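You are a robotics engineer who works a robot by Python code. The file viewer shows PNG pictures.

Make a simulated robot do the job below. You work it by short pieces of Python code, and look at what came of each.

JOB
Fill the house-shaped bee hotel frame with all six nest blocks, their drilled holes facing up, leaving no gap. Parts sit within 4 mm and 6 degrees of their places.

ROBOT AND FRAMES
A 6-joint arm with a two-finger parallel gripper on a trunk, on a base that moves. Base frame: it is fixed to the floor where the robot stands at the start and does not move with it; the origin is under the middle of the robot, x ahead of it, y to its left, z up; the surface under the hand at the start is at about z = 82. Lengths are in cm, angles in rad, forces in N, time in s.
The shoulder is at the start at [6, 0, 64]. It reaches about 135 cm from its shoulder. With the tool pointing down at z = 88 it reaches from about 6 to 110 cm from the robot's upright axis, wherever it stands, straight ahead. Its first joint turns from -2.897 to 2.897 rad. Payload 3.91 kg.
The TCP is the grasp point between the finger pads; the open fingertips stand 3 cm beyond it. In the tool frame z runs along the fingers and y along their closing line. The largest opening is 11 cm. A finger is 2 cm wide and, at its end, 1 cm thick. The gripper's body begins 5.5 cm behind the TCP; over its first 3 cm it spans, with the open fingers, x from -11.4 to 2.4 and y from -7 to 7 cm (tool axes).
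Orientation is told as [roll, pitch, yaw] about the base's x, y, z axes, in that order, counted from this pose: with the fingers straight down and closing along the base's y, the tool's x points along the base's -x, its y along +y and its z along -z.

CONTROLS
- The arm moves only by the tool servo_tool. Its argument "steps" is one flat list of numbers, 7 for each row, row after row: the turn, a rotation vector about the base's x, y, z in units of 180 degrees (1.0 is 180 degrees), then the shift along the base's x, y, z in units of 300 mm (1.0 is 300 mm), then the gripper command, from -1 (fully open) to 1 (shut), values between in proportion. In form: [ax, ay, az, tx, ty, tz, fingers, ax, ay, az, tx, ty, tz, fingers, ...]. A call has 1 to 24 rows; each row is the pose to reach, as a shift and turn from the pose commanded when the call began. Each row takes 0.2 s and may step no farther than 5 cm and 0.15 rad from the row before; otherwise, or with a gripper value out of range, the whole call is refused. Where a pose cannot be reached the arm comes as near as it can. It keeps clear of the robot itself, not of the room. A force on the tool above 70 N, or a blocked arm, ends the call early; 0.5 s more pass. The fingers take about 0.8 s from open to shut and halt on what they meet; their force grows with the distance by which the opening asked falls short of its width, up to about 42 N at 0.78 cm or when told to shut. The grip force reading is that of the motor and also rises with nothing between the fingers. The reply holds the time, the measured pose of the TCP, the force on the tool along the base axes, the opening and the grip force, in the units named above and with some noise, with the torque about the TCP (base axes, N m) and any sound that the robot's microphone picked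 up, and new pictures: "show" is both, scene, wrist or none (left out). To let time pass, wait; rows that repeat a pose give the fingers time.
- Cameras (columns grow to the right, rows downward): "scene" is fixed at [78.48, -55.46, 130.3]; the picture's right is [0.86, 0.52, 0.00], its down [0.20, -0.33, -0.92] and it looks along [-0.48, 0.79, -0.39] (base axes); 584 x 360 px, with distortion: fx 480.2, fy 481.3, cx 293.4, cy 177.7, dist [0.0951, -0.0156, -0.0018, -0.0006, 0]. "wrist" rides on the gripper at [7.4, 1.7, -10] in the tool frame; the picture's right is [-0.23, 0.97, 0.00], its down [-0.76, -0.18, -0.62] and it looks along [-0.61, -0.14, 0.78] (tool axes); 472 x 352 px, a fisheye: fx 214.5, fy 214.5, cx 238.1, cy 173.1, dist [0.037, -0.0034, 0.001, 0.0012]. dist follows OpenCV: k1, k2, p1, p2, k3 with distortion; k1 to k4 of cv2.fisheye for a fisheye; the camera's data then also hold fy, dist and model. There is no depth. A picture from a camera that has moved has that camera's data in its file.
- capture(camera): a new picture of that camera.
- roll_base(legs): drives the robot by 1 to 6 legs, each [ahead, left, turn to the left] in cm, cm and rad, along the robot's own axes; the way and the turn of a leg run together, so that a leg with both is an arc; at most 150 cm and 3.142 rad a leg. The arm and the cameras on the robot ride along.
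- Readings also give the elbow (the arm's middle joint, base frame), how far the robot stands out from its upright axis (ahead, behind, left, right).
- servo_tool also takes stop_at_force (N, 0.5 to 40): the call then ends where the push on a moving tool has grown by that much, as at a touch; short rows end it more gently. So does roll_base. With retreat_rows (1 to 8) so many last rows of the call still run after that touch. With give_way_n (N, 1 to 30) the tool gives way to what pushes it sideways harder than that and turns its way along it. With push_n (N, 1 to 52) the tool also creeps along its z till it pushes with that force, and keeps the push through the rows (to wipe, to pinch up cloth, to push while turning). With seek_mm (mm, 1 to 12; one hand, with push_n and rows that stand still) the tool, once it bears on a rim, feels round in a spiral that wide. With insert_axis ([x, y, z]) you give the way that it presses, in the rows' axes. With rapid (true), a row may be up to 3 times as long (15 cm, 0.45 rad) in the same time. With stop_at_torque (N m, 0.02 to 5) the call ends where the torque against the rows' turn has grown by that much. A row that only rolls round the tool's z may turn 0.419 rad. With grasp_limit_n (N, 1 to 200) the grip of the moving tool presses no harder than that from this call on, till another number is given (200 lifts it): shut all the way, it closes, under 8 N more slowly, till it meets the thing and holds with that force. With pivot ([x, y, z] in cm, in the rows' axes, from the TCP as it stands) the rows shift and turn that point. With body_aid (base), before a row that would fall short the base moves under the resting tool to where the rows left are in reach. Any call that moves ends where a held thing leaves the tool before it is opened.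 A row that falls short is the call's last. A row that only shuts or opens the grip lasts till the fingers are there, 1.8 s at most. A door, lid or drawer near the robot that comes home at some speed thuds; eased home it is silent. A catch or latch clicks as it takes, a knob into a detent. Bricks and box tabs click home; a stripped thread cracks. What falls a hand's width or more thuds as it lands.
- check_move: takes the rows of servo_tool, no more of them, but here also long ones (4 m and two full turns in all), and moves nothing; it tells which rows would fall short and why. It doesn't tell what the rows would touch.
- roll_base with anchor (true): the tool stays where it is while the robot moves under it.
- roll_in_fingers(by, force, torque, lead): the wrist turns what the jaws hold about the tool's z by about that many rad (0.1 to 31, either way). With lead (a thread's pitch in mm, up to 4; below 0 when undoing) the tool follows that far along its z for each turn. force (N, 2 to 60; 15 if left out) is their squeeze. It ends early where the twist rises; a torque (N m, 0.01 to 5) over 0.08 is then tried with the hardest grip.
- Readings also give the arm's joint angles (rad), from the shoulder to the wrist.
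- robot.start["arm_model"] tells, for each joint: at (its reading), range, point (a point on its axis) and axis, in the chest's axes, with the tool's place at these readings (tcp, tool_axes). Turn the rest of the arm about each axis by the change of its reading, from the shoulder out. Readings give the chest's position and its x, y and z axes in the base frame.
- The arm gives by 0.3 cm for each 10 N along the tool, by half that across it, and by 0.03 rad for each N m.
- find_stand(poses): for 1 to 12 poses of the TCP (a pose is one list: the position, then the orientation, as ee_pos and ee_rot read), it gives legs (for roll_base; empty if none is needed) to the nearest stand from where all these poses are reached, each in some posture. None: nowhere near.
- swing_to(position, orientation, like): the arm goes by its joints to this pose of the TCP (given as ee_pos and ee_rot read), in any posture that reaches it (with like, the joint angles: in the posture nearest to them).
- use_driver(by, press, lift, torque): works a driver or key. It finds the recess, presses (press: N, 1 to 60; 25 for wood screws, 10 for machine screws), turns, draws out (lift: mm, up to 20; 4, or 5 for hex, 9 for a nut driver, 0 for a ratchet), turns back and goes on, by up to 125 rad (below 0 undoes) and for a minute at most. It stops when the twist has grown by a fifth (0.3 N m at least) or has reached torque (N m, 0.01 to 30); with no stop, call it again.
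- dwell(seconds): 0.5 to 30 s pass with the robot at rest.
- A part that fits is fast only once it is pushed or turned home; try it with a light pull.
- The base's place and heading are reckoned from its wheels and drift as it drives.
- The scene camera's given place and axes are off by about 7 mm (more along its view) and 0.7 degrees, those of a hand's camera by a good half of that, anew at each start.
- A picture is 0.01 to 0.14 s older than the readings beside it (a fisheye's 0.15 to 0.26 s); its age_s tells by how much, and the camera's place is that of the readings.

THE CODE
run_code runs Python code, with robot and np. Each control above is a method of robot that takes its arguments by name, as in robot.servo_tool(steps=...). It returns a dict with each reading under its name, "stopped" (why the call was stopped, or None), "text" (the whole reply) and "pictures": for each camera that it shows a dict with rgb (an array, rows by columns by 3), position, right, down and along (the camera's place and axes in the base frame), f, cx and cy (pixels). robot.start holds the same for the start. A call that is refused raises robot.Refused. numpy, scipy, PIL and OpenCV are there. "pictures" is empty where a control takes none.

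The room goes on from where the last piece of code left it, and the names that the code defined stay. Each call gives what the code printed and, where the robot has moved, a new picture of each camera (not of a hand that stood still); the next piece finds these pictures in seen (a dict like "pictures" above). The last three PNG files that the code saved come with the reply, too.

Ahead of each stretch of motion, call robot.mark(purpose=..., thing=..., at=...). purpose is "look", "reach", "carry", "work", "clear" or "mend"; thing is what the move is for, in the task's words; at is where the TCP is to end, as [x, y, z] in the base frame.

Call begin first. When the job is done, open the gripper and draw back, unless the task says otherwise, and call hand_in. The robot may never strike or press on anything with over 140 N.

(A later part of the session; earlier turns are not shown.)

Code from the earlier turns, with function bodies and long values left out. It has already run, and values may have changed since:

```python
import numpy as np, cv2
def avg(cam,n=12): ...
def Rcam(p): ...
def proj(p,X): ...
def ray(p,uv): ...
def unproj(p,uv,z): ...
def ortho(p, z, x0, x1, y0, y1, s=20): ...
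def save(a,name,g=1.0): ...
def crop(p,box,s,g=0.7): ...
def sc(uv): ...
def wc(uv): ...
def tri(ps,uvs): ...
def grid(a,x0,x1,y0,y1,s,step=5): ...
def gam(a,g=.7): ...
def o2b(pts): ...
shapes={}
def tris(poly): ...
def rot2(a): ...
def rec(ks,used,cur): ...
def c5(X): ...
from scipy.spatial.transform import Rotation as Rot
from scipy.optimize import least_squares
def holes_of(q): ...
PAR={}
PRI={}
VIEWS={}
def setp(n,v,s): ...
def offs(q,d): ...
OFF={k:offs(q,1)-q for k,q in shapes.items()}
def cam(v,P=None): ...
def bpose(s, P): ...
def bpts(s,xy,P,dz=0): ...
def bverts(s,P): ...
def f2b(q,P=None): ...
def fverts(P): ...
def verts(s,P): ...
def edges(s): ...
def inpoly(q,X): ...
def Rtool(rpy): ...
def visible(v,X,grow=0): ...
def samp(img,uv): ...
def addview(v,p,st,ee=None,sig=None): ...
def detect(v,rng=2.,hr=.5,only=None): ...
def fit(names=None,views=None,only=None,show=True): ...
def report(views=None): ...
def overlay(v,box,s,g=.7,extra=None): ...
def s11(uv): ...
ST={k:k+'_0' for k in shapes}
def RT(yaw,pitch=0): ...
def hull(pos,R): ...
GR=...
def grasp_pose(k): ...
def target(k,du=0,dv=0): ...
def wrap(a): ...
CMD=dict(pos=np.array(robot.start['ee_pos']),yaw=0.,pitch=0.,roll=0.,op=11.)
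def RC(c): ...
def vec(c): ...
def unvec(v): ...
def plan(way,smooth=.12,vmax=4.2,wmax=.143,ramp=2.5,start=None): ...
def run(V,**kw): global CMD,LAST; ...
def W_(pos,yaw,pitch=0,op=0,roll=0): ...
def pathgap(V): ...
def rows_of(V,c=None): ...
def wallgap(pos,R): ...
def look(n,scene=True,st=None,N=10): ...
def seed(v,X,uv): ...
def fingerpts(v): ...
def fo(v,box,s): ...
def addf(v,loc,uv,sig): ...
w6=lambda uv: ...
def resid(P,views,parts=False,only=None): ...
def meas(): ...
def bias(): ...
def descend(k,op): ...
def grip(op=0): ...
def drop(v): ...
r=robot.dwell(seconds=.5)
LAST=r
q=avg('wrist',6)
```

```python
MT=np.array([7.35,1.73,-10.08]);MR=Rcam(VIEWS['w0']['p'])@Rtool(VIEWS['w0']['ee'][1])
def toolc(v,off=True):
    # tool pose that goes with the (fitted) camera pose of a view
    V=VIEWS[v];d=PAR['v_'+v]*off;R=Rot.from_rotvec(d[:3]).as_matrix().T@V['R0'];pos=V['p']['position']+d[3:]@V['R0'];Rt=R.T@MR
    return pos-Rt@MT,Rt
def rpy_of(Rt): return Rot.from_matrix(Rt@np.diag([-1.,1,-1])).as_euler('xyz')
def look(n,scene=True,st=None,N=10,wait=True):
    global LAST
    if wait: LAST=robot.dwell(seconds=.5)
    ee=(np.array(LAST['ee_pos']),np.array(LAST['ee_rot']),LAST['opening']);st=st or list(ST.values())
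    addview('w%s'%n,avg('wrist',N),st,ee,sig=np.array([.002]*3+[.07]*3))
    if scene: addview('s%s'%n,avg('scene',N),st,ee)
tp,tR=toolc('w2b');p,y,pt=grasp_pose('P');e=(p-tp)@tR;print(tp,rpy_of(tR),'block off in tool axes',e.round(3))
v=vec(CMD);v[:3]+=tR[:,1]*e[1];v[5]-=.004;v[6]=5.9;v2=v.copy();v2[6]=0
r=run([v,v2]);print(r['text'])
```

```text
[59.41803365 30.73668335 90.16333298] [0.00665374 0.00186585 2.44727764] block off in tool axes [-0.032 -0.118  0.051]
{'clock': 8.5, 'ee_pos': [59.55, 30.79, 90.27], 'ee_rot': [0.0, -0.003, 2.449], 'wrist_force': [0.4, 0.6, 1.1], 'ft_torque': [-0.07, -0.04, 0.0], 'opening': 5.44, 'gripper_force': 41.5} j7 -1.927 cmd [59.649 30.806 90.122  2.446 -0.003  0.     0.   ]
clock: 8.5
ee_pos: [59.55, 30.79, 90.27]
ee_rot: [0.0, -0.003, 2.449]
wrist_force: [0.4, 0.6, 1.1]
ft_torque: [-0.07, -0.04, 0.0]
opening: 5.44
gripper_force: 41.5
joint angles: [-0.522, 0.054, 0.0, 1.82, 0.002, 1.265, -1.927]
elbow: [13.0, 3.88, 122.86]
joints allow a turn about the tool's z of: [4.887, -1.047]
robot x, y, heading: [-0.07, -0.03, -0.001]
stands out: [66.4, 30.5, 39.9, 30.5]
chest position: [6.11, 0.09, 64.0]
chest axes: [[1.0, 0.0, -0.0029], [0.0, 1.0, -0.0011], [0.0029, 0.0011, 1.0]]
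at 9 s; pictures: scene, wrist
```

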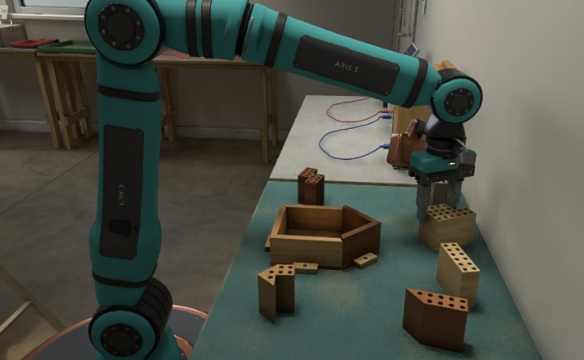

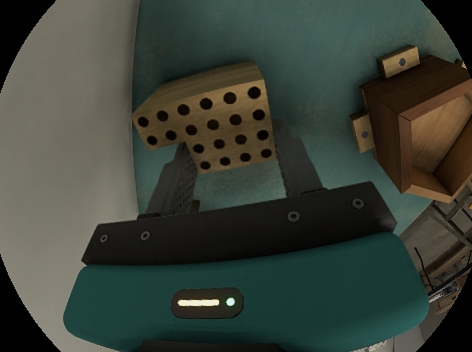

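```python
def state6(R,t):
    yaw=np.arctan2(R[1,0]-R[0,1],R[0,0]+R[1,1]);rv=(Rot.from_matrix(R)*Rot.from_euler('z',yaw).inv()).as_rotvec();return np.array([t[0],t[1],yaw,t[2],rv[0],rv[1]])
HAND={}
def meas_held(k,n,wait=True,scene=True,rngs=(3,1.5),show=True):
    s='%s_h%s'%(k,n);prev=ST[k];ST[k]=s;setp(s,np.zeros(6),1)
    look(n,scene=scene,wait=wait);w='w%s'%n;vs=[w]+(['s%s'%n] if scene else []);tp,tR=toolc(w)
    if k in HAND: R,t=tR@HAND[k][0],tp+tR@HAND[k][1]
    else: R,t=bpose(prev,PAR)
    setp(s,state6(R,t),np.array([.5,.5,.05,.5,.05,.05]))
    for g in rngs:
        for v in vs: detect(v,g,.6)
        fit([s,'v_'+w],vs,show=False)
    tp,tR=toolc(w);R,t=bpose(s,PAR);new=(tR.T@R,tR.T@(t-tp))
    if k in HAND: print('in-hand change',(new[1]-HAND[k][1]).round(3),Rot.from_matrix(new[0]@HAND[k][0].T).as_rotvec().round(4))
    HAND[k]=new
    if show: print(s,PAR[s].round(4),'view offset',PAR['v_'+w].round(3),'tool-ee',(tp-LAST['ee_pos']).round(3),wrap(rpy_of(tR)-LAST['ee_rot']).round(4));report(vs)
    return w
def tool_for(k,du,dv,zb,da=0):
    # tool pose that puts the block upright with its bottom at zb, offset du,dv in the frame
    t=target(k,du,dv);R=Rot.from_euler('z',t[2]).as_matrix();o=np.r_[t[:2],zb+PAR['h'][0]]
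    Rt=R@HAND[k][0].T;return o-Rt@HAND[k][1],Rt
def tovec(pos,Rt,near,op=0):
    r=rpy_of(Rt);return np.r_[pos,near+wrap(r[2]-near),r[1],r[0],op]
def inframe(s):
    # offsets of the top and bottom corners from their places, in frame axes
    k=s.split('_')[0];W=bverts(s,PAR);n=len(W)//2;t=target(k);q=(shapes[k]*PAR['c'][0]-OFF[k]*PAR['g'][0])@rot2(t[2]).T+t[:2];Rf=rot2(PAR['fr'][2])
    a=(W[:n,:2]-q)@Rf;b=(W[n:,:2]-q)@Rf
    print(s,'top',a.mean(0).round(3),'bottom',b.mean(0).round(3),'turn deg',np.degrees(wrap(PAR[s][2]-t[2])).round(2),'bottom z over floor',(W[n:,2].mean()-PAR['zf'][0]).round(2));return a.mean(0),b.mean(0)
meas_held('P',3,wait=False)
def carry(k,du,dv,mid=None,lift=8.5):
    c0=vec(CMD);g=tovec(*tool_for(k,du,dv,PAR['zf'][0]+7.+.8 if len([s for s in ST.values() if '_in' in s]) else PAR['zo'][0]+.8),np.radians(23.) if k!='S' else np.radians(-67.))
    zt=g[2]+1.2;a=c0.copy();a[2]+=3.5;b=c0+(g-c0)*.12;b[2]=zt-.2;b[:2]=c0[:2]+(g-c0)[:2]*.05;c=c0+(g-c0)*.92;c[2]=zt
    way=[a,b]+([] if mid is None else [mid(c0,g,zt)])+[c,g]
    V=plan(way,smooth=.15,vmax=3.2)
    return V,g
def lowgap(k,V):
    # least height of the held block's bottom over anything it passes within 1 cm of
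    out=9;q=shapes[k]*PAR['c'][0]+OFF[k]*1.;q=np.vstack([q[i]+(q[(i+1)%len(q)]-q[i])*np.linspace(0,1,12)[:,None] for i in range(len(q))]);F=fverts(PAR)
    for v in V:
        Rt=RC(unvec(v)).as_matrix()@np.diag([-1.,1,-1]);X=np.c_[q,np.full(len(q),-PAR['h'][0])]@(Rt@HAND[k][0]).T+v[:3]+Rt@HAND[k][1]
        obs=[(F[5:10],PAR['zo'][0])]+[(bverts(s,PAR)[:len(shapes[j])],bverts(s,PAR)[0,2]) for j,s in ST.items() if j!=k]
        for poly,z in obs:
            if inpoly(poly,X).any(): out=min(out,X[:,2].min()-z)
    return out
V,g=carry('P',.3,.3);print(len(V),pathgap(V),lowgap('P',V));print(V.round(2))
assert pathgap(V)>1.5 and lowgap('P',V)>.5
robot.mark(purpose='carry',thing='P-shaped nest block',at=[float(x) for x in tool_for('P',0,0,PAR['zf'][0])[0]])
run(V);w=meas_held('P',4);inframe(ST['P'])
save(overlay('w4',(100,0,400,230),4),'w.png');save(overlay('s4',(240,130,420,290),7),'s.png')
```

```text
P_h3 [61.085  25.9526  0.8793 88.722   0.0057  0.001 ] view offset [ 0.     0.001  0.002  0.015 -0.05   0.067] tool-ee [-0.009  0.097 -0.093] [ 0.0032  0.0009 -0.0023]
w3 HP_h3:40/0.05 EP_h3:89/0.08 ET_0:2/0.22 Efr:97/0.13
s3 Hbar_0:24/0.05 HP_h3:30/0.09 HS_0:32/0.12 Htrap_0:18/0.04 Hhook_0:12/0.11 Ebar_0:70/0.09 EP_h3:47/0.11 ES_0:54/0.21 Etrap_0:78/0.10 Ehook_0:104/0.20 ET_0:2/0.14 Efr:181/0.12
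17 2.961105934243747 0.7999999999999972
[[59.61 30.78 91.39  2.44 -0.    0.    0.  ]
 [59.41 30.66 93.9   2.39 -0.    0.    0.  ]
 [58.74 30.26 96.77  2.27 -0.    0.    0.  ]
 [57.61 29.58 98.17  2.12 -0.    0.    0.  ]
 [56.09 28.68 98.47  1.98 -0.    0.    0.  ]
 [54.48 27.72 98.5   1.84 -0.    0.    0.  ]
 [52.86 26.75 98.52  1.7  -0.    0.    0.  ]
 [51.25 25.79 98.54  1.56 -0.    0.    0.  ]
 [49.63 24.82 98.56  1.42 -0.    0.    0.  ]
 [48.02 23.86 98.57  1.28 -0.    0.    0.  ]
 [46.4  22.89 98.59  1.14  0.    0.    0.  ]
 [44.78 21.93 98.61  0.99  0.    0.    0.  ]
 [43.17 20.96 98.62  0.85  0.    0.01  0.  ]
 [41.56 20.   98.61  0.71  0.    0.01  0.  ]
 [39.97 19.05 98.36  0.57  0.    0.01  0.  ]
 [38.75 18.32 97.81  0.46  0.    0.01  0.  ]
 [38.15 17.96 97.46  0.4   0.    0.01  0.  ]]
STOPPED clock: 10.0
ee_pos: [57.92, 29.89, 97.41]
ee_rot: [0.006, -0.004, 2.168]
wrist_force: [0.2, 0.8, 0.6]
ft_torque: [-0.01, 0.02, -0.01]
opening: 0.01
gripper_force: 29.3
joint angles: [-0.522, 0.003, 0.0, 1.742, 0.003, 1.398, -1.648]
elbow: [10.25, 2.48, 123.16]
joints allow a turn about the tool's z of: [4.538, -1.222]
robot x, y, heading: [-0.06, -0.03, -0.001]
stands out: [64.2, 30.5, 40.7, 30.5]
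chest position: [6.2, 0.27, 63.82]
chest axes: [[1.0, 0.0, -0.0037], [0.0, 1.0, -0.0016], [0.0037, 0.0016, 1.0]]
stopped in row 6: the held thing left the tool; the commanded pose is now the measured one
in-hand change [-0.062  0.08   0.054] [ 0.0082 -0.0222  0.0433]
P_h4 [57.8099 24.7071  0.5612 96.1168  0.0289  0.0033] view offset [ 0.    -0.001 -0.003 -0.001  0.026  0.012] tool-ee [-0.117 -0.01   0.117] [-0.0029  0.0022 -0.0011]
w4 HP_h4:14/4.44 EP_h4:4/0.35 ES_0:21/0.11 ET_0:6/0.30 Efr:153/0.11
s4 Hbar_0:24/0.05 HP_h4:2/0.03 HS_0:32/0.12 Htrap_0:18/0.04 Hhook_0:12/0.11 HT_0:2/0.31 Ebar_0:71/0.09 EP_h4:20/0.53 ES_0:53/0.20 Etrap_0:78/0.10 Ehook_0:103/0.20 ET_0:1/0.06 Efr:184/0.11
P_h4 top [-3.529 26.755] bottom [-3.725 26.814] turn deg 98.99 bottom z over floor 6.57
at 11 s; pictures: scene, wrist, w.png, s.png
```

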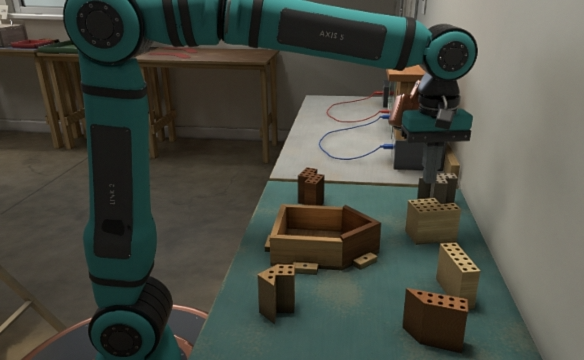

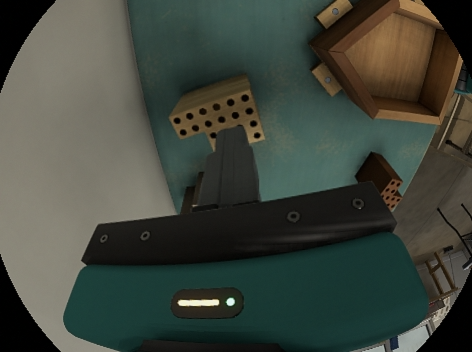

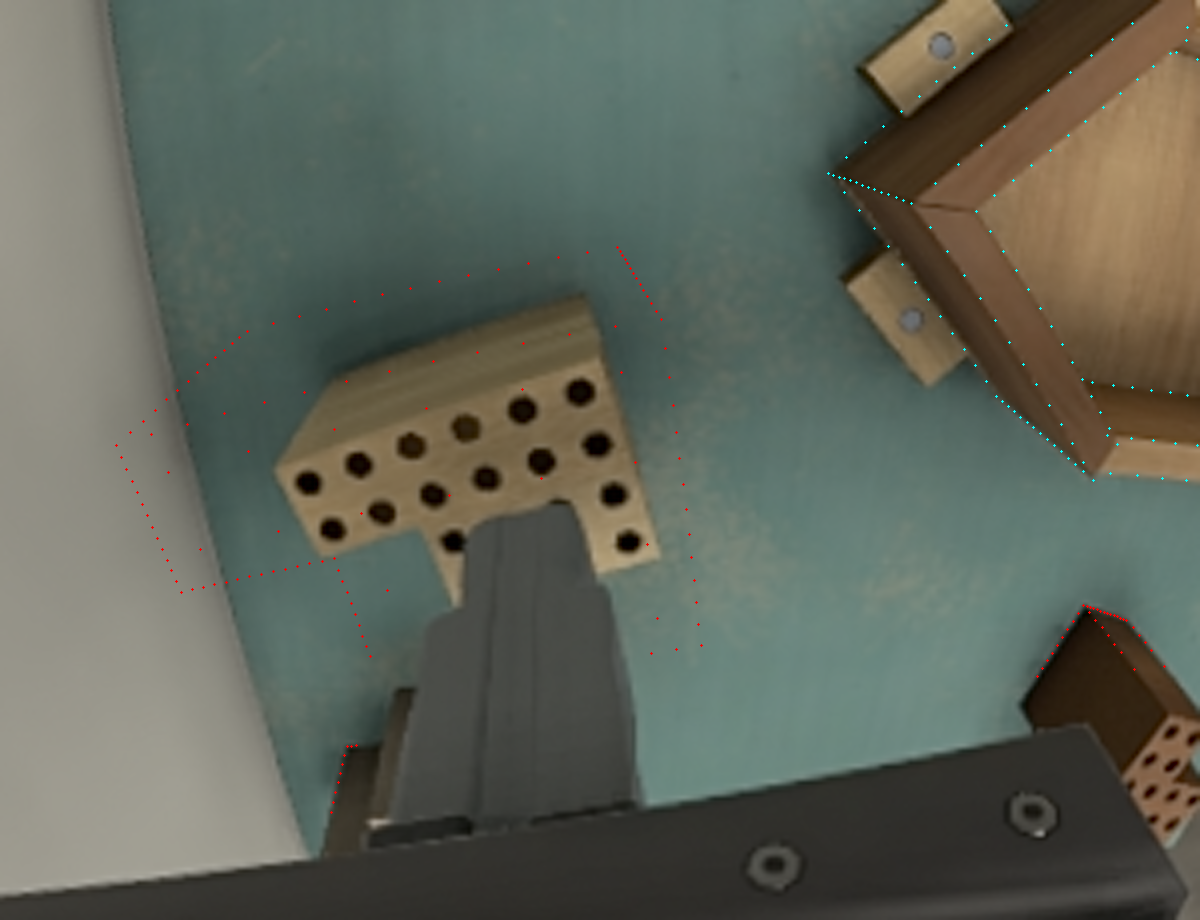

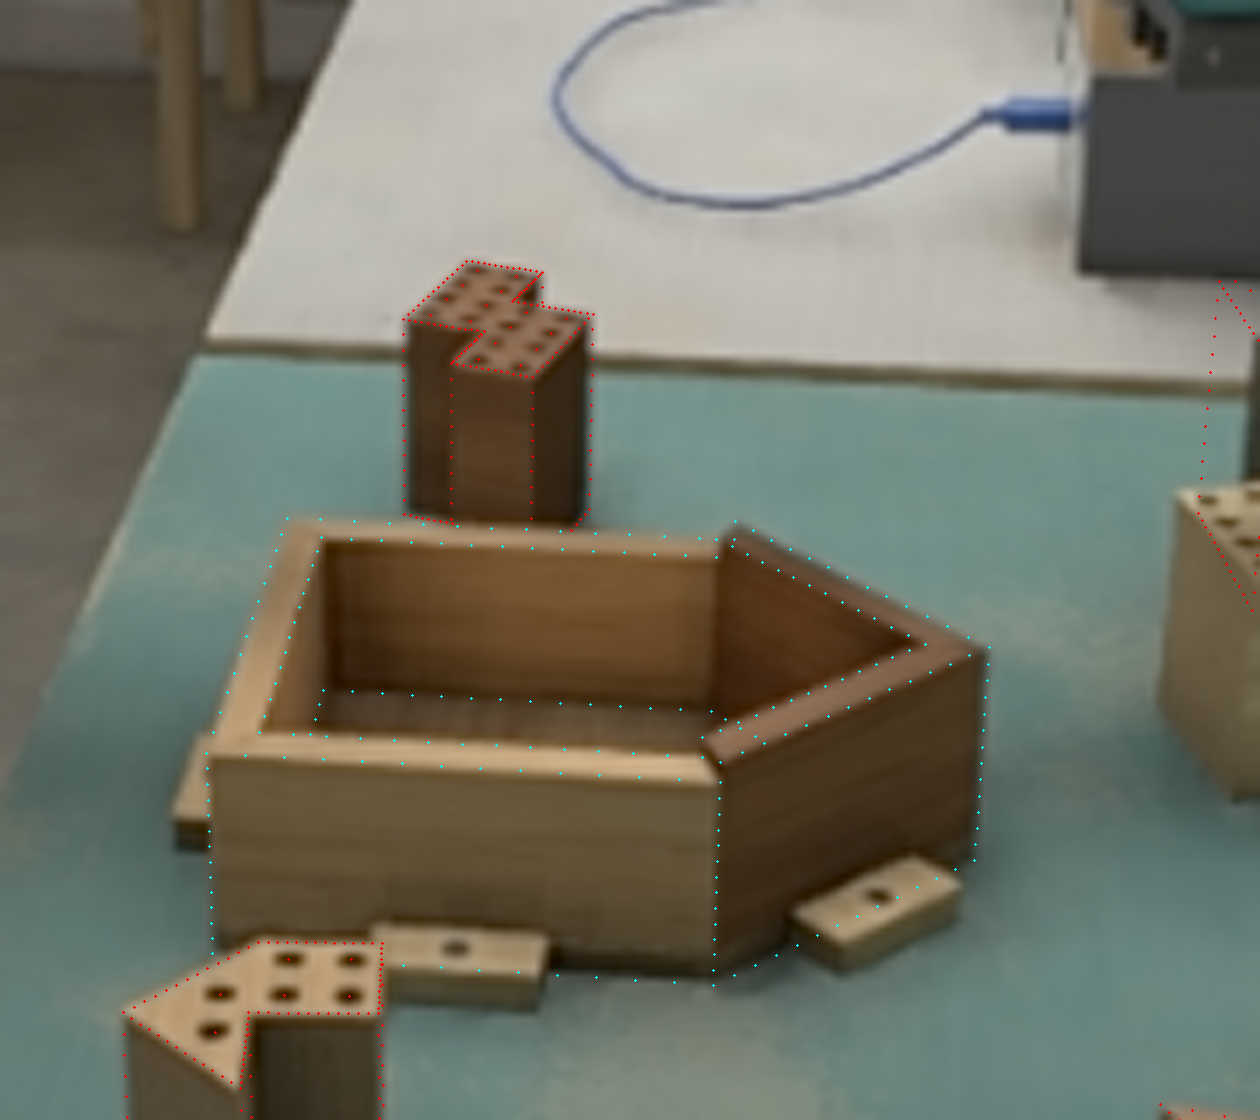

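```python
HAND_old=HAND.pop('P');PAR.pop('P_h4');PRI.pop('P_h4');ST['P']='P_1'
for v in('w4','s4'): VIEWS[v]['st']=list(ST.values());VIEWS[v]['H']={};VIEWS[v]['E']={}
CMD=unvec(np.r_[57.92,29.89,97.41,2.168,-.004,.006,0])
uv=(np.array([(580,392),(308,483),(332,529),(628,542)])+.5)/4-.5+[100,0];X=unproj(cam('w4'),uv,PAR['zt'][0]+PAR['h'][0])[:,:2];L=np.array([(.25,.25),(2.75,.25),(2.75,.75),(.25,1.75)])*PAR['c'][0]
r=least_squares(lambda x:(L@rot2(x[2]).T+x[:2]-X).ravel(),[58,25,.5]);print(r.x,r.fun.round(2))
setp('P_1',r.x,np.array([3,3,.3]))
for g in(2.5,1.5):
    for v in('w4','s4'): detect(v,g)
    fit(['P_1','v_w4'],['w4','s4'],show=False)
fit(show=2);report(['w4','s4'])
com=lambda s:bpts(s,np.array([(1.3,.9)])*PAR['c'][0],PAR)[0]
print('COM before/after',com('P_0'),com('P_1'),'turn',np.degrees(PAR['P_1'][2]-PAR['P_0'][2]))
save(np.hstack([fo('w3',(150,95,330,200),8)]),'w.png');save(np.hstack([fo('s3',(403,160,483,260),9),overlay('s4',(390,160,470,260),9)]),'s.png')
```

```text
[57.1194162  27.48299562  0.69146589] [ 0.01  0.01 -0.01 -0.01 -0.01 -0.    0.    0.  ]
sc [ 0.003  0.01   0.012 -0.144 -0.307  0.128] +- [0.    0.001 0.001 0.101 0.054 0.131]
wc [-0.009  0.01   0.     0.214 -0.026 -0.319] +- [0.001 0.001 0.001 0.036 0.033 0.056]
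zt [81.686] +- [0.076]
h [7.037] +- [0.015]
c [2.816] +- [0.005]
g [0.036] +- [0.002]
m [0.06] +- [0.007]
tw [1.173] +- [0.006]
zr [87.628] +- [0.067]
zo [88.201] +- [0.066]
zf [82.642] +- [0.074]
bar_0 [68.566 11.258  0.649] +- [0.032 0.031 0.002]
P_0 [60.981 25.894  0.873] +- [0.028 0.036 0.002]
S_0 [28.091 29.342  0.124] +- [0.067 0.059 0.003]
trap_0 [62.987  0.372  0.21 ] +- [0.036 0.03  0.002]
hook_0 [43.337 -7.355  0.5  ] +- [0.048 0.051 0.004]
T_0 [53.363 41.637  0.5  ] +- [0.052 0.058 0.004]
fr [32.658 19.008 -1.167] +- [0.052 0.047 0.002]
v_w0 [ 0.     0.001  0.     0.009  0.007 -0.004] +- [0.001 0.001 0.001 0.028 0.026 0.029]
v_w1 [ 0.    -0.001  0.    -0.053  0.046  0.148] +- [0.001 0.001 0.001 0.029 0.033 0.029]
v_w2 [-0.002 -0.     0.    -0.075  0.125 -0.204] +- [0.002 0.001 0.001 0.027 0.032 0.029]
v_w2b [-0.    -0.     0.    -0.007 -0.002 -0.014] +- [0.001 0.001 0.001 0.025 0.024 0.025]
P_h3 [61.081 25.943  0.879 88.735  0.006  0.001] +- [0.03  0.043 0.002 0.068 0.003 0.002]
v_w3 [ 0.     0.001  0.002  0.016 -0.046  0.052] +- [0.001 0.001 0.001 0.032 0.031 0.032]
v_w4 [ 0.    -0.001 -0.002 -0.01   0.014  0.021] +- [0.001 0.001 0.001 0.033 0.035 0.031]
P_1 [57.105 27.462  0.69 ] +- [0.032 0.039 0.002]
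w4 HP_1:22/0.04 EP_1:84/0.11 ES_0:22/0.05 ET_0:6/0.24 Efr:153/0.11
s4 Hbar_0:24/0.05 HP_1:40/0.06 HS_0:32/0.12 Htrap_0:18/0.04 Hhook_0:12/0.10 HT_0:6/0.40 Ebar_0:71/0.09 EP_1:72/0.22 ES_0:53/0.21 Etrap_0:78/0.09 Ehook_0:103/0.19 ET_0:35/0.10 Efr:184/0.10
COM before/after [61.39079667 30.32731768 88.72320685] [58.31566891 31.74683438 88.72320685] turn -10.494329608686758
at 11 s; pictures: w.png, s.png
```

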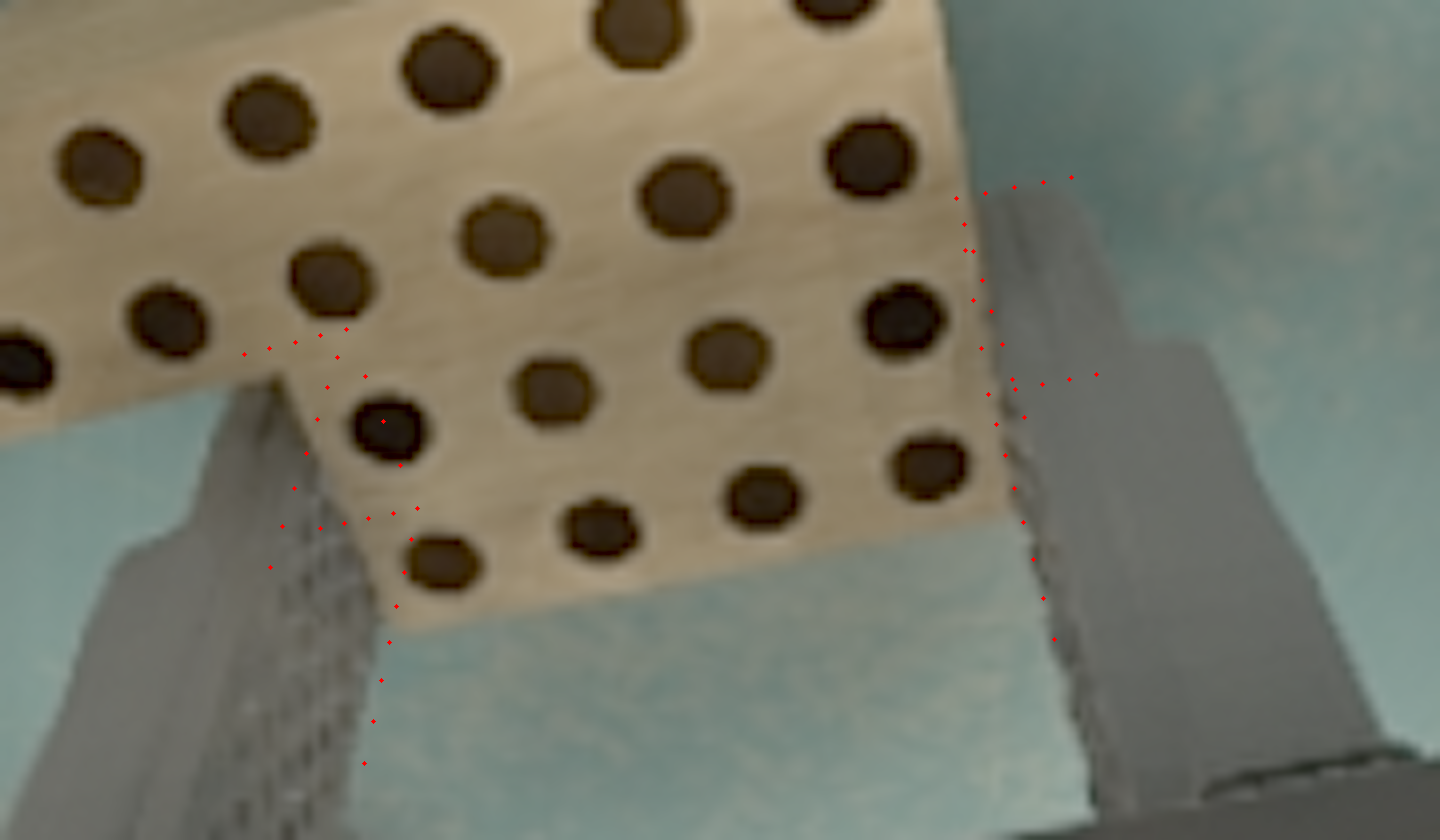

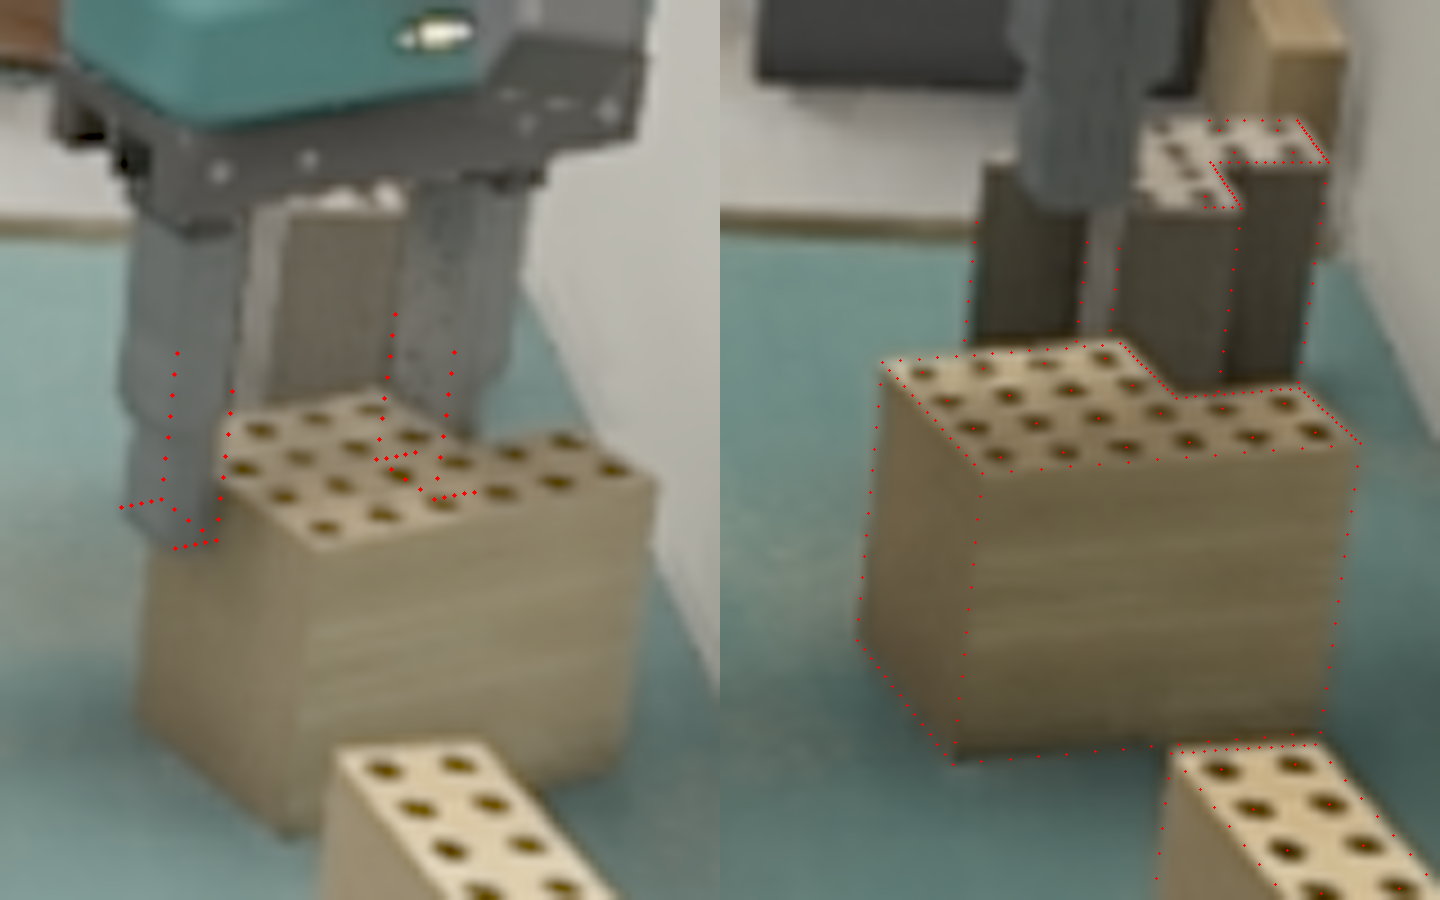

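```python
GR['P']=((1.5,.87),90,0,2.3,3)
p,y,pt=grasp_pose('P');print(p,y,wallgap(p,RT(y)))
robot.mark(purpose='mend',thing='P-shaped nest block',at=[float(x) for x in p])
V=plan([W_(p+[0,0,4.],y,0,10.2)],vmax=1.2,ramp=2);V[:,6]=10.2;print(len(V))
r=run(V);assert not r['stopped'] and r['opening']>9.8
look(5,N=6)
for v in('w5','s5'): detect(v,2.5)
fit(['v_w5'],['w5','s5'],show=2);report(['w5'])
def descend(k,op,w):
    p,y,pt=grasp_pose(k);cur=tovec(*toolc(w),CMD['yaw'],op);d=W_(p,y,pt,op)-cur;d[4:6]*=.6;g=vec(CMD)+d;g[6]=op;m=g.copy();m[2]+=min(3.,-d[2]*.6);print('step',d.round(3))
    r=run(plan([m,g],smooth=.15,vmax=1.6,ramp=2));return r
r=descend('P',10.2,'w5');assert not r['stopped']
def grip(k):
    v=vec(CMD);v[6]=0;return run([v])
grip('P');meas_held('P',6,wait=False)
save(overlay('w6',(100,20,472,230),4),'w.png')
```

```text
[58.80379963 32.0401036  89.42320685] 2.2606942236197964 3.1691691817685097
5
{'clock': 12.0, 'ee_pos': [58.67, 32.03, 93.53], 'ee_rot': [-0.009, 0.0, 2.262], 'wrist_force': [0.2, 1.1, 0.9], 'ft_torque': [0.01, 0.01, -0.01], 'opening': 10.15, 'gripper_force': 0.1} j7 -1.717 cmd [58.804 32.04  93.423  2.261  0.     0.    10.2  ]
v_w5 [ 0.    -0.    -0.001 -0.006  0.04   0.095] +- [0.001 0.001 0.    0.014 0.017 0.013]
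w5 HP_1:40/0.06 EP_1:92/0.08 ET_0:39/0.16 Efr:113/0.13
step [ 0.149 -0.039 -4.127 -0.004 -0.001  0.004  0.   ]
{'clock': 13.7, 'ee_pos': [58.83, 31.9, 89.36], 'ee_rot': [-0.005, 0.001, 2.255], 'wrist_force': [0.2, 0.3, -0.5], 'ft_torque': [0.03, -0.01, -0.01], 'opening': 10.15, 'gripper_force': 0.1} j7 -1.714 cmd [58.953 32.001 89.296  2.256 -0.001  0.004 10.2  ]
{'clock': 14.8, 'ee_pos': [58.87, 31.9, 89.33], 'ee_rot': [-0.003, 0.003, 2.255], 'wrist_force': [-0.8, -1.2, 1.5], 'ft_torque': [0.01, -0.01, 0.02], 'opening': 8.26, 'gripper_force': 42.3} j7 -1.712 cmd [58.953 32.001 89.296  2.256 -0.001  0.004  0.   ]
P_h6 [57.1274 27.3945  0.69   88.761  -0.0037 -0.001 ] view offset [ 0.001 -0.     0.     0.05  -0.002  0.018] tool-ee [-0.026  0.026 -0.001] [-0.0013  0.0001  0.0008]
w6 HP_h6:36/0.05 EP_h6:76/0.06 ET_0:3/0.18 Efr:91/0.17
s6 Hbar_0:24/0.05 HP_h6:22/0.05 HS_0:32/0.12 Htrap_0:18/0.04 Hhook_0:12/0.10 Ebar_0:70/0.10 EP_h6:52/0.14 ES_0:53/0.21 Etrap_0:78/0.09 Ehook_0:105/0.21 ET_0:1/0.26 Efr:183/0.10
at 15 s; pictures: scene, wrist, w.png
```

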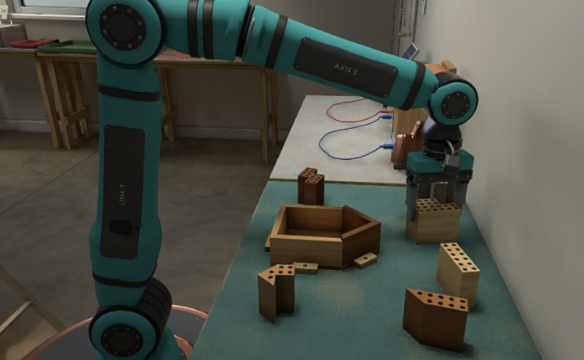

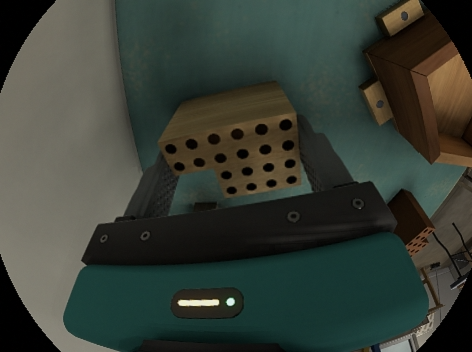

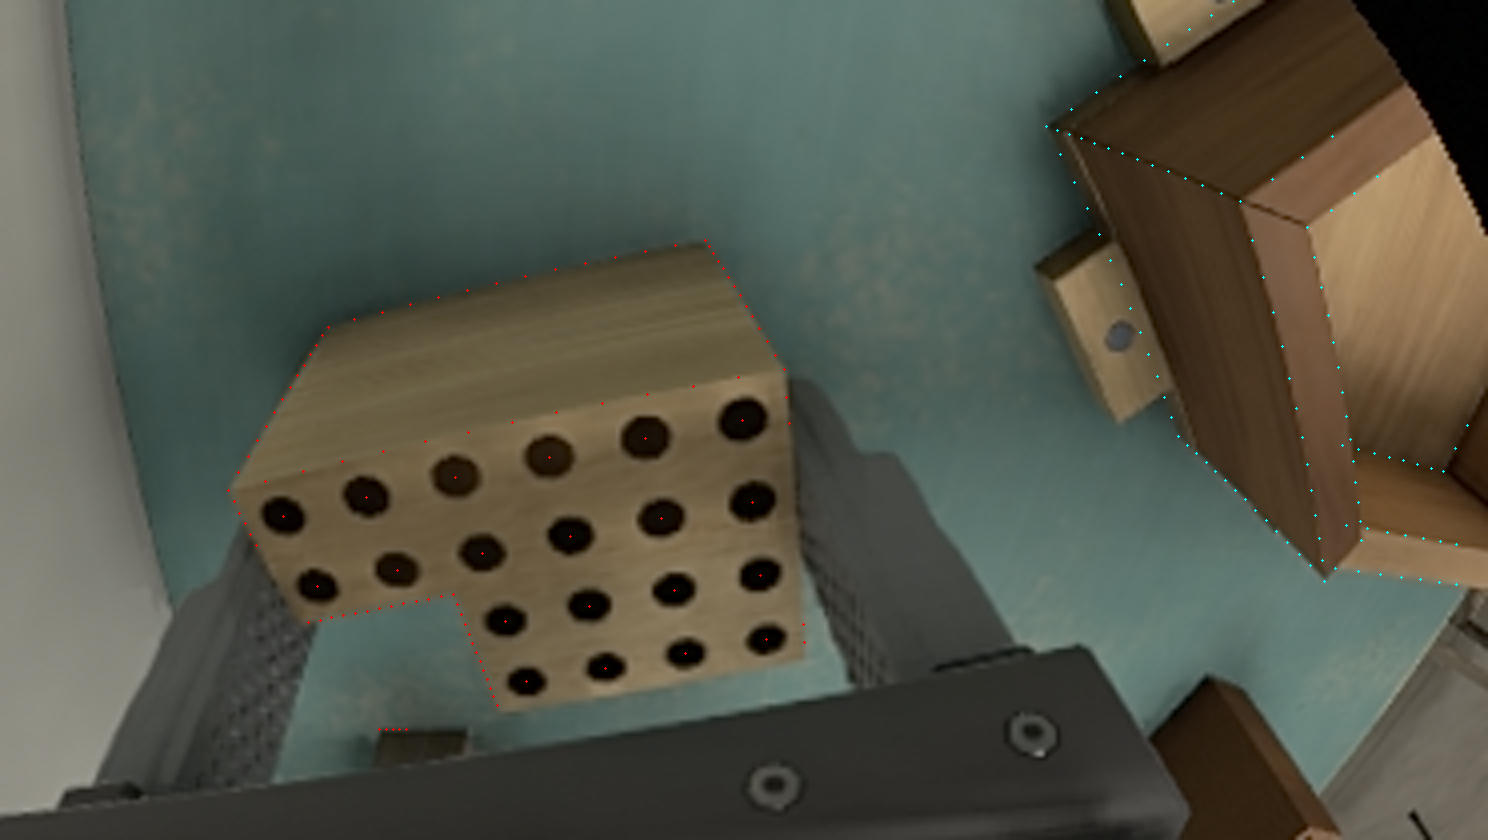

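```python
robot.mark(purpose='carry',thing='P-shaped nest block',at=[float(x) for x in tool_for('P',0,0,PAR['zf'][0])[0]])
v=vec(CMD);v[2]+=1.5
r=run(plan([v],vmax=.7,ramp=2));meas_held('P',7);print(LAST['text'])
```

```text
{'clock': 16.0, 'ee_pos': [58.68, 31.96, 90.96], 'ee_rot': [-0.003, 0.001, 2.255], 'wrist_force': [-0.1, 0.1, -1.6], 'ft_torque': [0.02, -0.02, -0.04], 'opening': 8.26, 'gripper_force': 41.7} j7 -1.712 cmd [58.953 32.001 90.796  2.256 -0.001  0.004  0.   ]
in-hand change [-0.002  0.001  0.009] [ 0.0013 -0.001   0.0004]
P_h7 [57.0578 27.4947  0.6909 90.3375 -0.0037 -0.0003] view offset [ 0.002 -0.001  0.001  0.135 -0.023  0.137] tool-ee [ 0.071  0.059 -0.054] [0.0007 0.0027 0.0022]
w7 HP_h7:40/0.06 EP_h7:87/0.05 ET_0:15/0.15 Efr:95/0.15
s7 Hbar_0:24/0.05 HP_h7:22/0.06 HS_0:32/0.12 Htrap_0:18/0.04 Hhook_0:12/0.10 Ebar_0:70/0.10 EP_h7:54/0.15 ES_0:53/0.21 Etrap_0:78/0.09 Ehook_0:105/0.20 Efr:183/0.10
clock: 16.5
ee_pos: [58.7, 31.97, 90.96]
ee_rot: [-0.003, 0.001, 2.255]
wrist_force: [0.8, -0.1, -1.7]
mean force: [0.09, 0.05, -1.05]
ft_torque: [0.01, 0.0, 0.01]
opening: 8.26
gripper_force: 41.8
joint angles: [-0.545, 0.049, 0.0, 1.812, 0.0, 1.274, -1.712]
elbow: [12.45, 4.11, 123.15]
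robot x, y, heading: [-0.07, -0.03, -0.001]
stands out: [65.3, 30.5, 42.3, 30.5]
chest position: [6.18, 0.08, 63.93]
chest axes: [[1.0, 0.0, -0.003], [0.0, 1.0, -0.0012], [0.003, 0.0012, 1.0]]
at 16 s; pictures: scene, wrist
```

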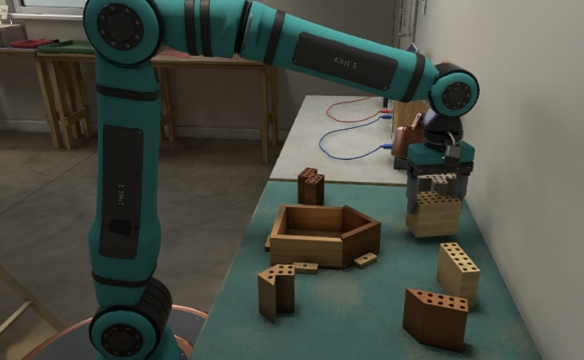

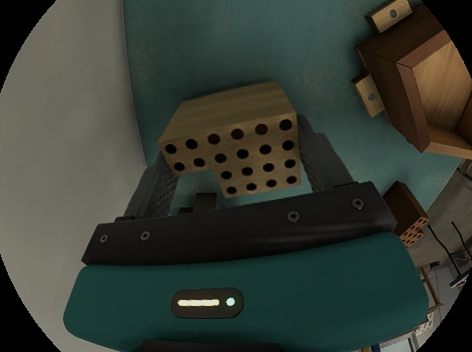

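```python
def look(n,scene=True,st=None,N=10,wait=True):
    global LAST
    if wait: LAST=robot.dwell(seconds=.5)
    ee=(np.array(LAST['ee_pos']),np.array(LAST['ee_rot']),LAST['opening']);st=st or list(ST.values())
    addview('w%s'%n,avg('wrist',N),st,ee,sig=np.array([.002]*3+[.1]*3))
    if scene: addview('s%s'%n,avg('scene',N),st,ee)
def resync():
    global CMD
    CMD=unvec(meas())
V,g=carry('P',.3,.3);print(len(V),pathgap(V),lowgap('P',V))
assert pathgap(V)>1.5 and lowgap('P',V)>.5
r=run(V);assert not r['stopped']
w=meas_held('P',8,rngs=(4,2,1.5));inframe(ST['P'])
save(overlay('w8',(100,0,400,230),4),'w.png');save(overlay('s8',(240,130,420,290),7),'s.png')
```

```text
16 3.05099562944622 0.7999999999999972
{'clock': 20.8, 'ee_pos': [36.69, 15.76, 96.71], 'ee_rot': [-0.013, -0.001, 0.406], 'wrist_force': [-0.6, 0.8, -0.9], 'ft_torque': [-0.02, -0.01, -0.03], 'opening': 8.28, 'gripper_force': 41.8} j7 0.077 cmd [36.914 15.924 96.623  0.399  0.001 -0.004  0.   ]
in-hand change [ 0.005 -0.001 -0.014] [-0.0015  0.0001 -0.001 ]
P_h8 [32.7251 18.6022 -1.1585 96.1873 -0.006   0.0011] view offset [ 0.002 -0.001 -0.    -0.108 -0.189 -0.056] tool-ee [-0.078 -0.048  0.067] [-0.0001  0.0049  0.0008]
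w8 HP_h8:40/0.06 HS_0:32/0.04 Hhook_0:12/0.08 EP_h8:76/0.09 ES_0:129/0.07 Ehook_0:73/0.11 Efr:80/0.13
s8 Hbar_0:24/0.05 HP_h8:8/0.25 HS_0:10/0.16 Htrap_0:18/0.04 Hhook_0:12/0.11 HT_0:26/0.14 Ebar_0:67/0.10 EP_h8:53/0.12 ES_0:28/0.20 Etrap_0:78/0.10 Ehook_0:105/0.19 ET_0:74/0.15 Efr:159/0.11
P_h8 top [ 0.375 -0.059] bottom [ 0.411 -0.082] turn deg 0.48 bottom z over floor 6.52
at 21 s; pictures: scene, wrist, w.png, s.png
```

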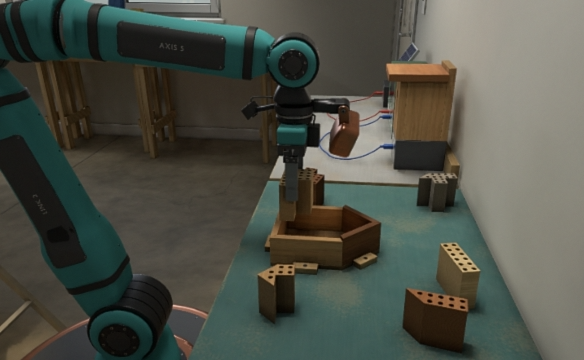

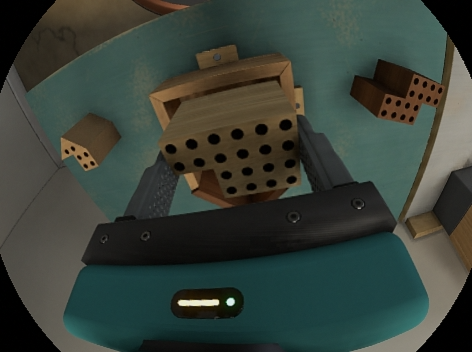

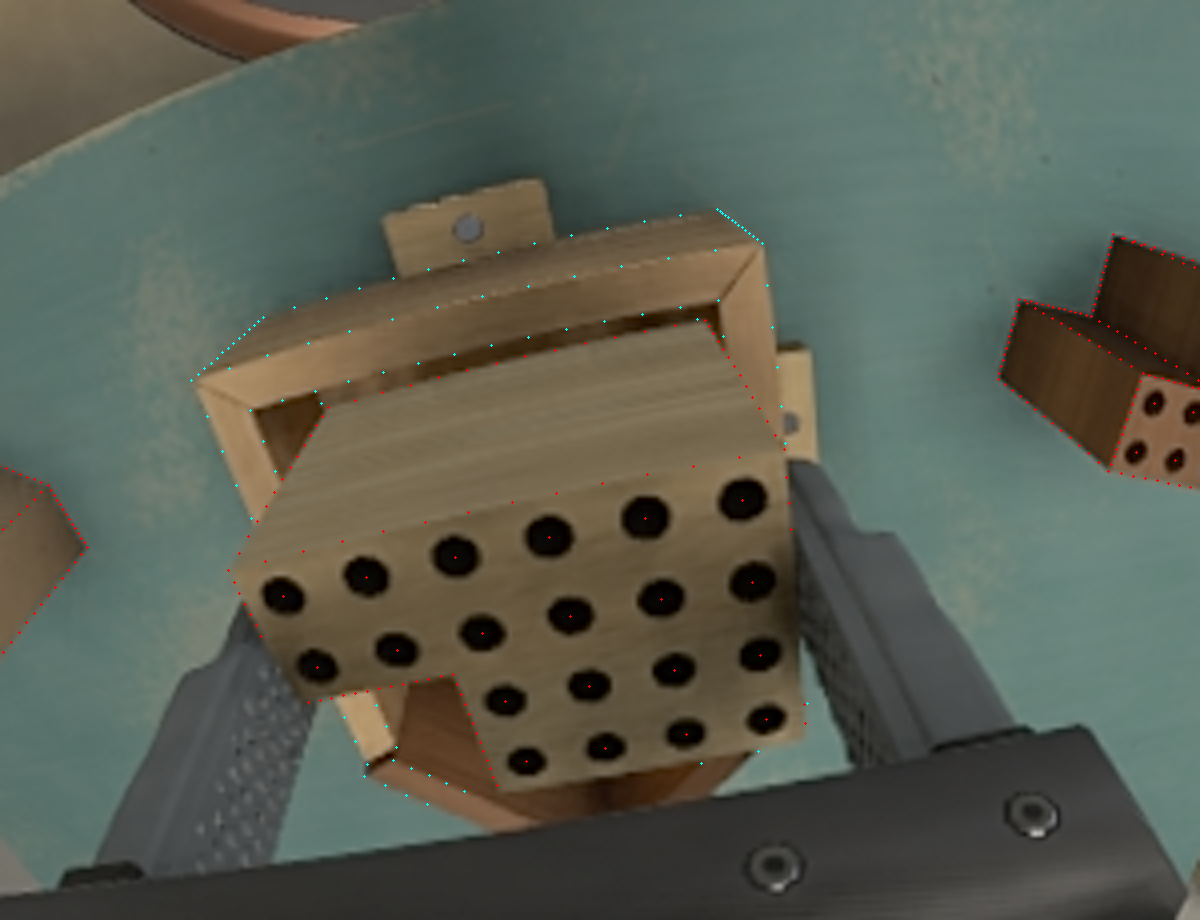

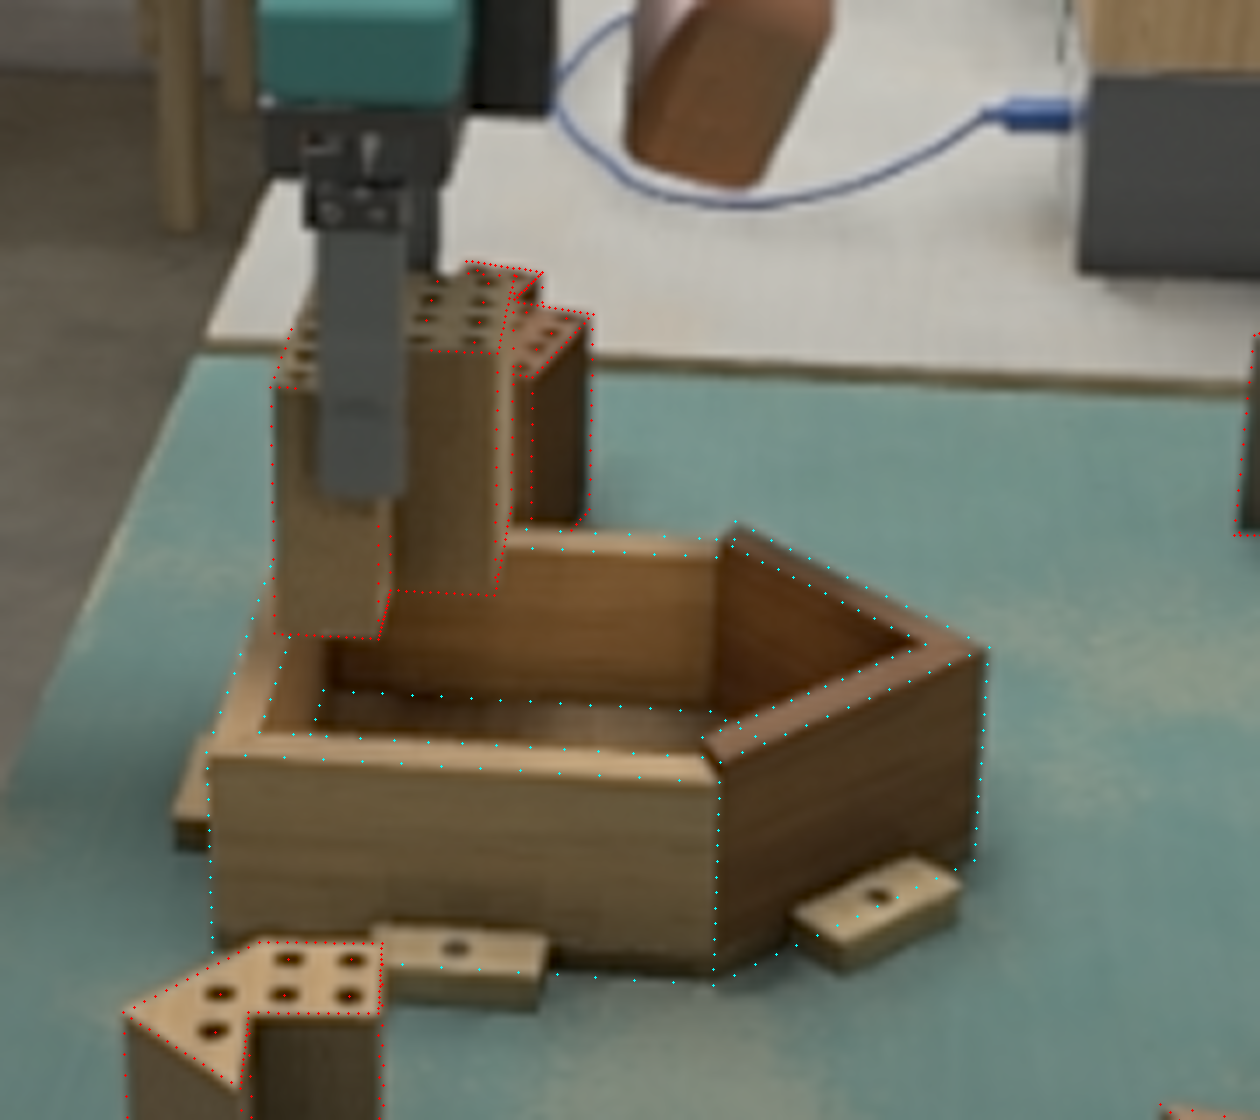

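```python
for v in VIEWS:
    if v[0]=='w' and v not in('w2','w1'): PRI['v_'+v]=(np.zeros(6),np.array([.002]*3+[.1]*3))
for v in('s3','s4','s5','s6','s7','s2'): drop(v)
fit();inframe(ST['P'])
def tipdepth(k):
    R,t=HAND[k];return -(np.array([[1,0,3.],[-1,0,3.]])-t)@R[:,2]
print('tip depth',tipdepth('P'))
def step_to(k,w,du,dv,hb,gain=1.):
    # commanded pose that takes the held block from where view w shows it to the offset du,dv and hb over the floor
    cur=tovec(*toolc(w),CMD['yaw']);g=tovec(*tool_for(k,du,dv,PAR['zf'][0]+hb),CMD['yaw']);d=g-cur;d[6]=0;print('step',d.round(3));return vec(CMD)+d
def lower(k,w,du,dv,hb,first=.6,F=8):
    g=step_to(k,w,du,dv,hb);m=g.copy();m[2]=CMD['pos'][2]-first
    r=run(plan([m,g],smooth=.05,vmax=.5,ramp=1.5),stop_at_force=F)
    if r['stopped']: resync()
    return r
lower('P','w8',.25,.25,1.0)
w=meas_held('P',9,rngs=(3,1.5));inframe(ST['P']);print(LAST['mean force'])
save(overlay('w9',(100,0,400,230),4),'w.png');save(overlay('s9',(240,130,420,290),7),'s.png')
```

```text
sc [ 0.003  0.013  0.013 -0.234 -0.335  0.389] +- [0.    0.001 0.001 0.098 0.054 0.136]
wc [-0.009  0.008  0.002  0.222 -0.031 -0.313] +- [0.001 0.001 0.001 0.044 0.045 0.057]
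zt [81.809] +- [0.071]
h [7.01] +- [0.015]
c [2.807] +- [0.005]
g [0.037] +- [0.002]
m [0.066] +- [0.006]
tw [1.161] +- [0.005]
zr [87.715] +- [0.063]
zo [88.291] +- [0.062]
zf [82.745] +- [0.07]
bar_0 [68.554 11.257  0.646] +- [0.035 0.033 0.002]
P_0 [61.025 25.878  0.871] +- [0.029 0.035 0.002]
S_0 [28.251 29.365  0.123] +- [0.065 0.053 0.002]
trap_0 [62.971  0.407  0.209] +- [0.039 0.037 0.003]
hook_0 [43.344 -7.251  0.491] +- [0.049 0.058 0.004]
T_0 [53.452 41.618  0.497] +- [0.049 0.054 0.003]
fr [32.777 19.066 -1.168] +- [0.051 0.047 0.002]
P_h3 [61.138 25.931  0.877 88.836  0.006  0.001] +- [0.04  0.043 0.002 0.072 0.003 0.002]
P_1 [57.161 27.455  0.689] +- [0.033 0.037 0.002]
P_h6 [57.148 27.38   0.688 88.814 -0.001 -0.001] +- [0.045 0.041 0.003 0.072 0.004 0.003]
P_h7 [57.106 27.482  0.689 90.411 -0.003 -0.   ] +- [0.039 0.041 0.002 0.067 0.003 0.002]
P_h8 [32.842 18.663 -1.161 96.256 -0.007  0.001] +- [0.051 0.048 0.002 0.055 0.002 0.002]
P_h8 top [ 0.376 -0.062] bottom [ 0.415 -0.088] turn deg 0.43 bottom z over floor 6.52
tip depth [2.42237371 2.42345457]
step [ 0.228  0.212 -5.495 -0.01  -0.003  0.005  0.   ]
{'clock': 24.1, 'ee_pos': [37.06, 16.02, 91.22], 'ee_rot': [-0.003, 0.0, 0.39], 'wrist_force': [0.6, -0.4, -1.7], 'ft_torque': [-0.04, -0.01, -0.03], 'opening': 8.28, 'gripper_force': 41.9} j7 0.089 cmd [37.142 16.136 91.128  0.39  -0.002  0.001  0.   ]
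in-hand change [ 0.018 -0.014 -0.028] [0.0009 0.0006 0.0021]
P_h9 [33.1959 18.9532 -1.1765 90.7871  0.0004  0.002 ] view offset [ 0.002 -0.001  0.001  0.064 -0.076  0.054] tool-ee [-0.001 -0.003  0.085] [-0.0009  0.0026  0.0009]
w9 HP_h9:32/0.05 HS_0:24/0.04 Hhook_0:12/0.11 EP_h9:50/0.09 ES_0:123/0.06 Ehook_0:83/0.08 Efr:84/0.17
s9 Hbar_0:24/0.05 HP_h9:10/0.15 Htrap_0:18/0.04 Hhook_0:12/0.08 HT_0:26/0.14 Ebar_0:64/0.10 EP_h9:34/0.13 ES_0:8/0.26 Etrap_0:78/0.10 Ehook_0:101/0.18 ET_0:74/0.14 Efr:153/0.10
P_h9 top [0.29  0.304] bottom [0.282 0.292] turn deg -0.47 bottom z over floor 1.02
[0.06, -0.04, -1.6]
at 25 s; pictures: scene, wrist, w.png, s.png
```

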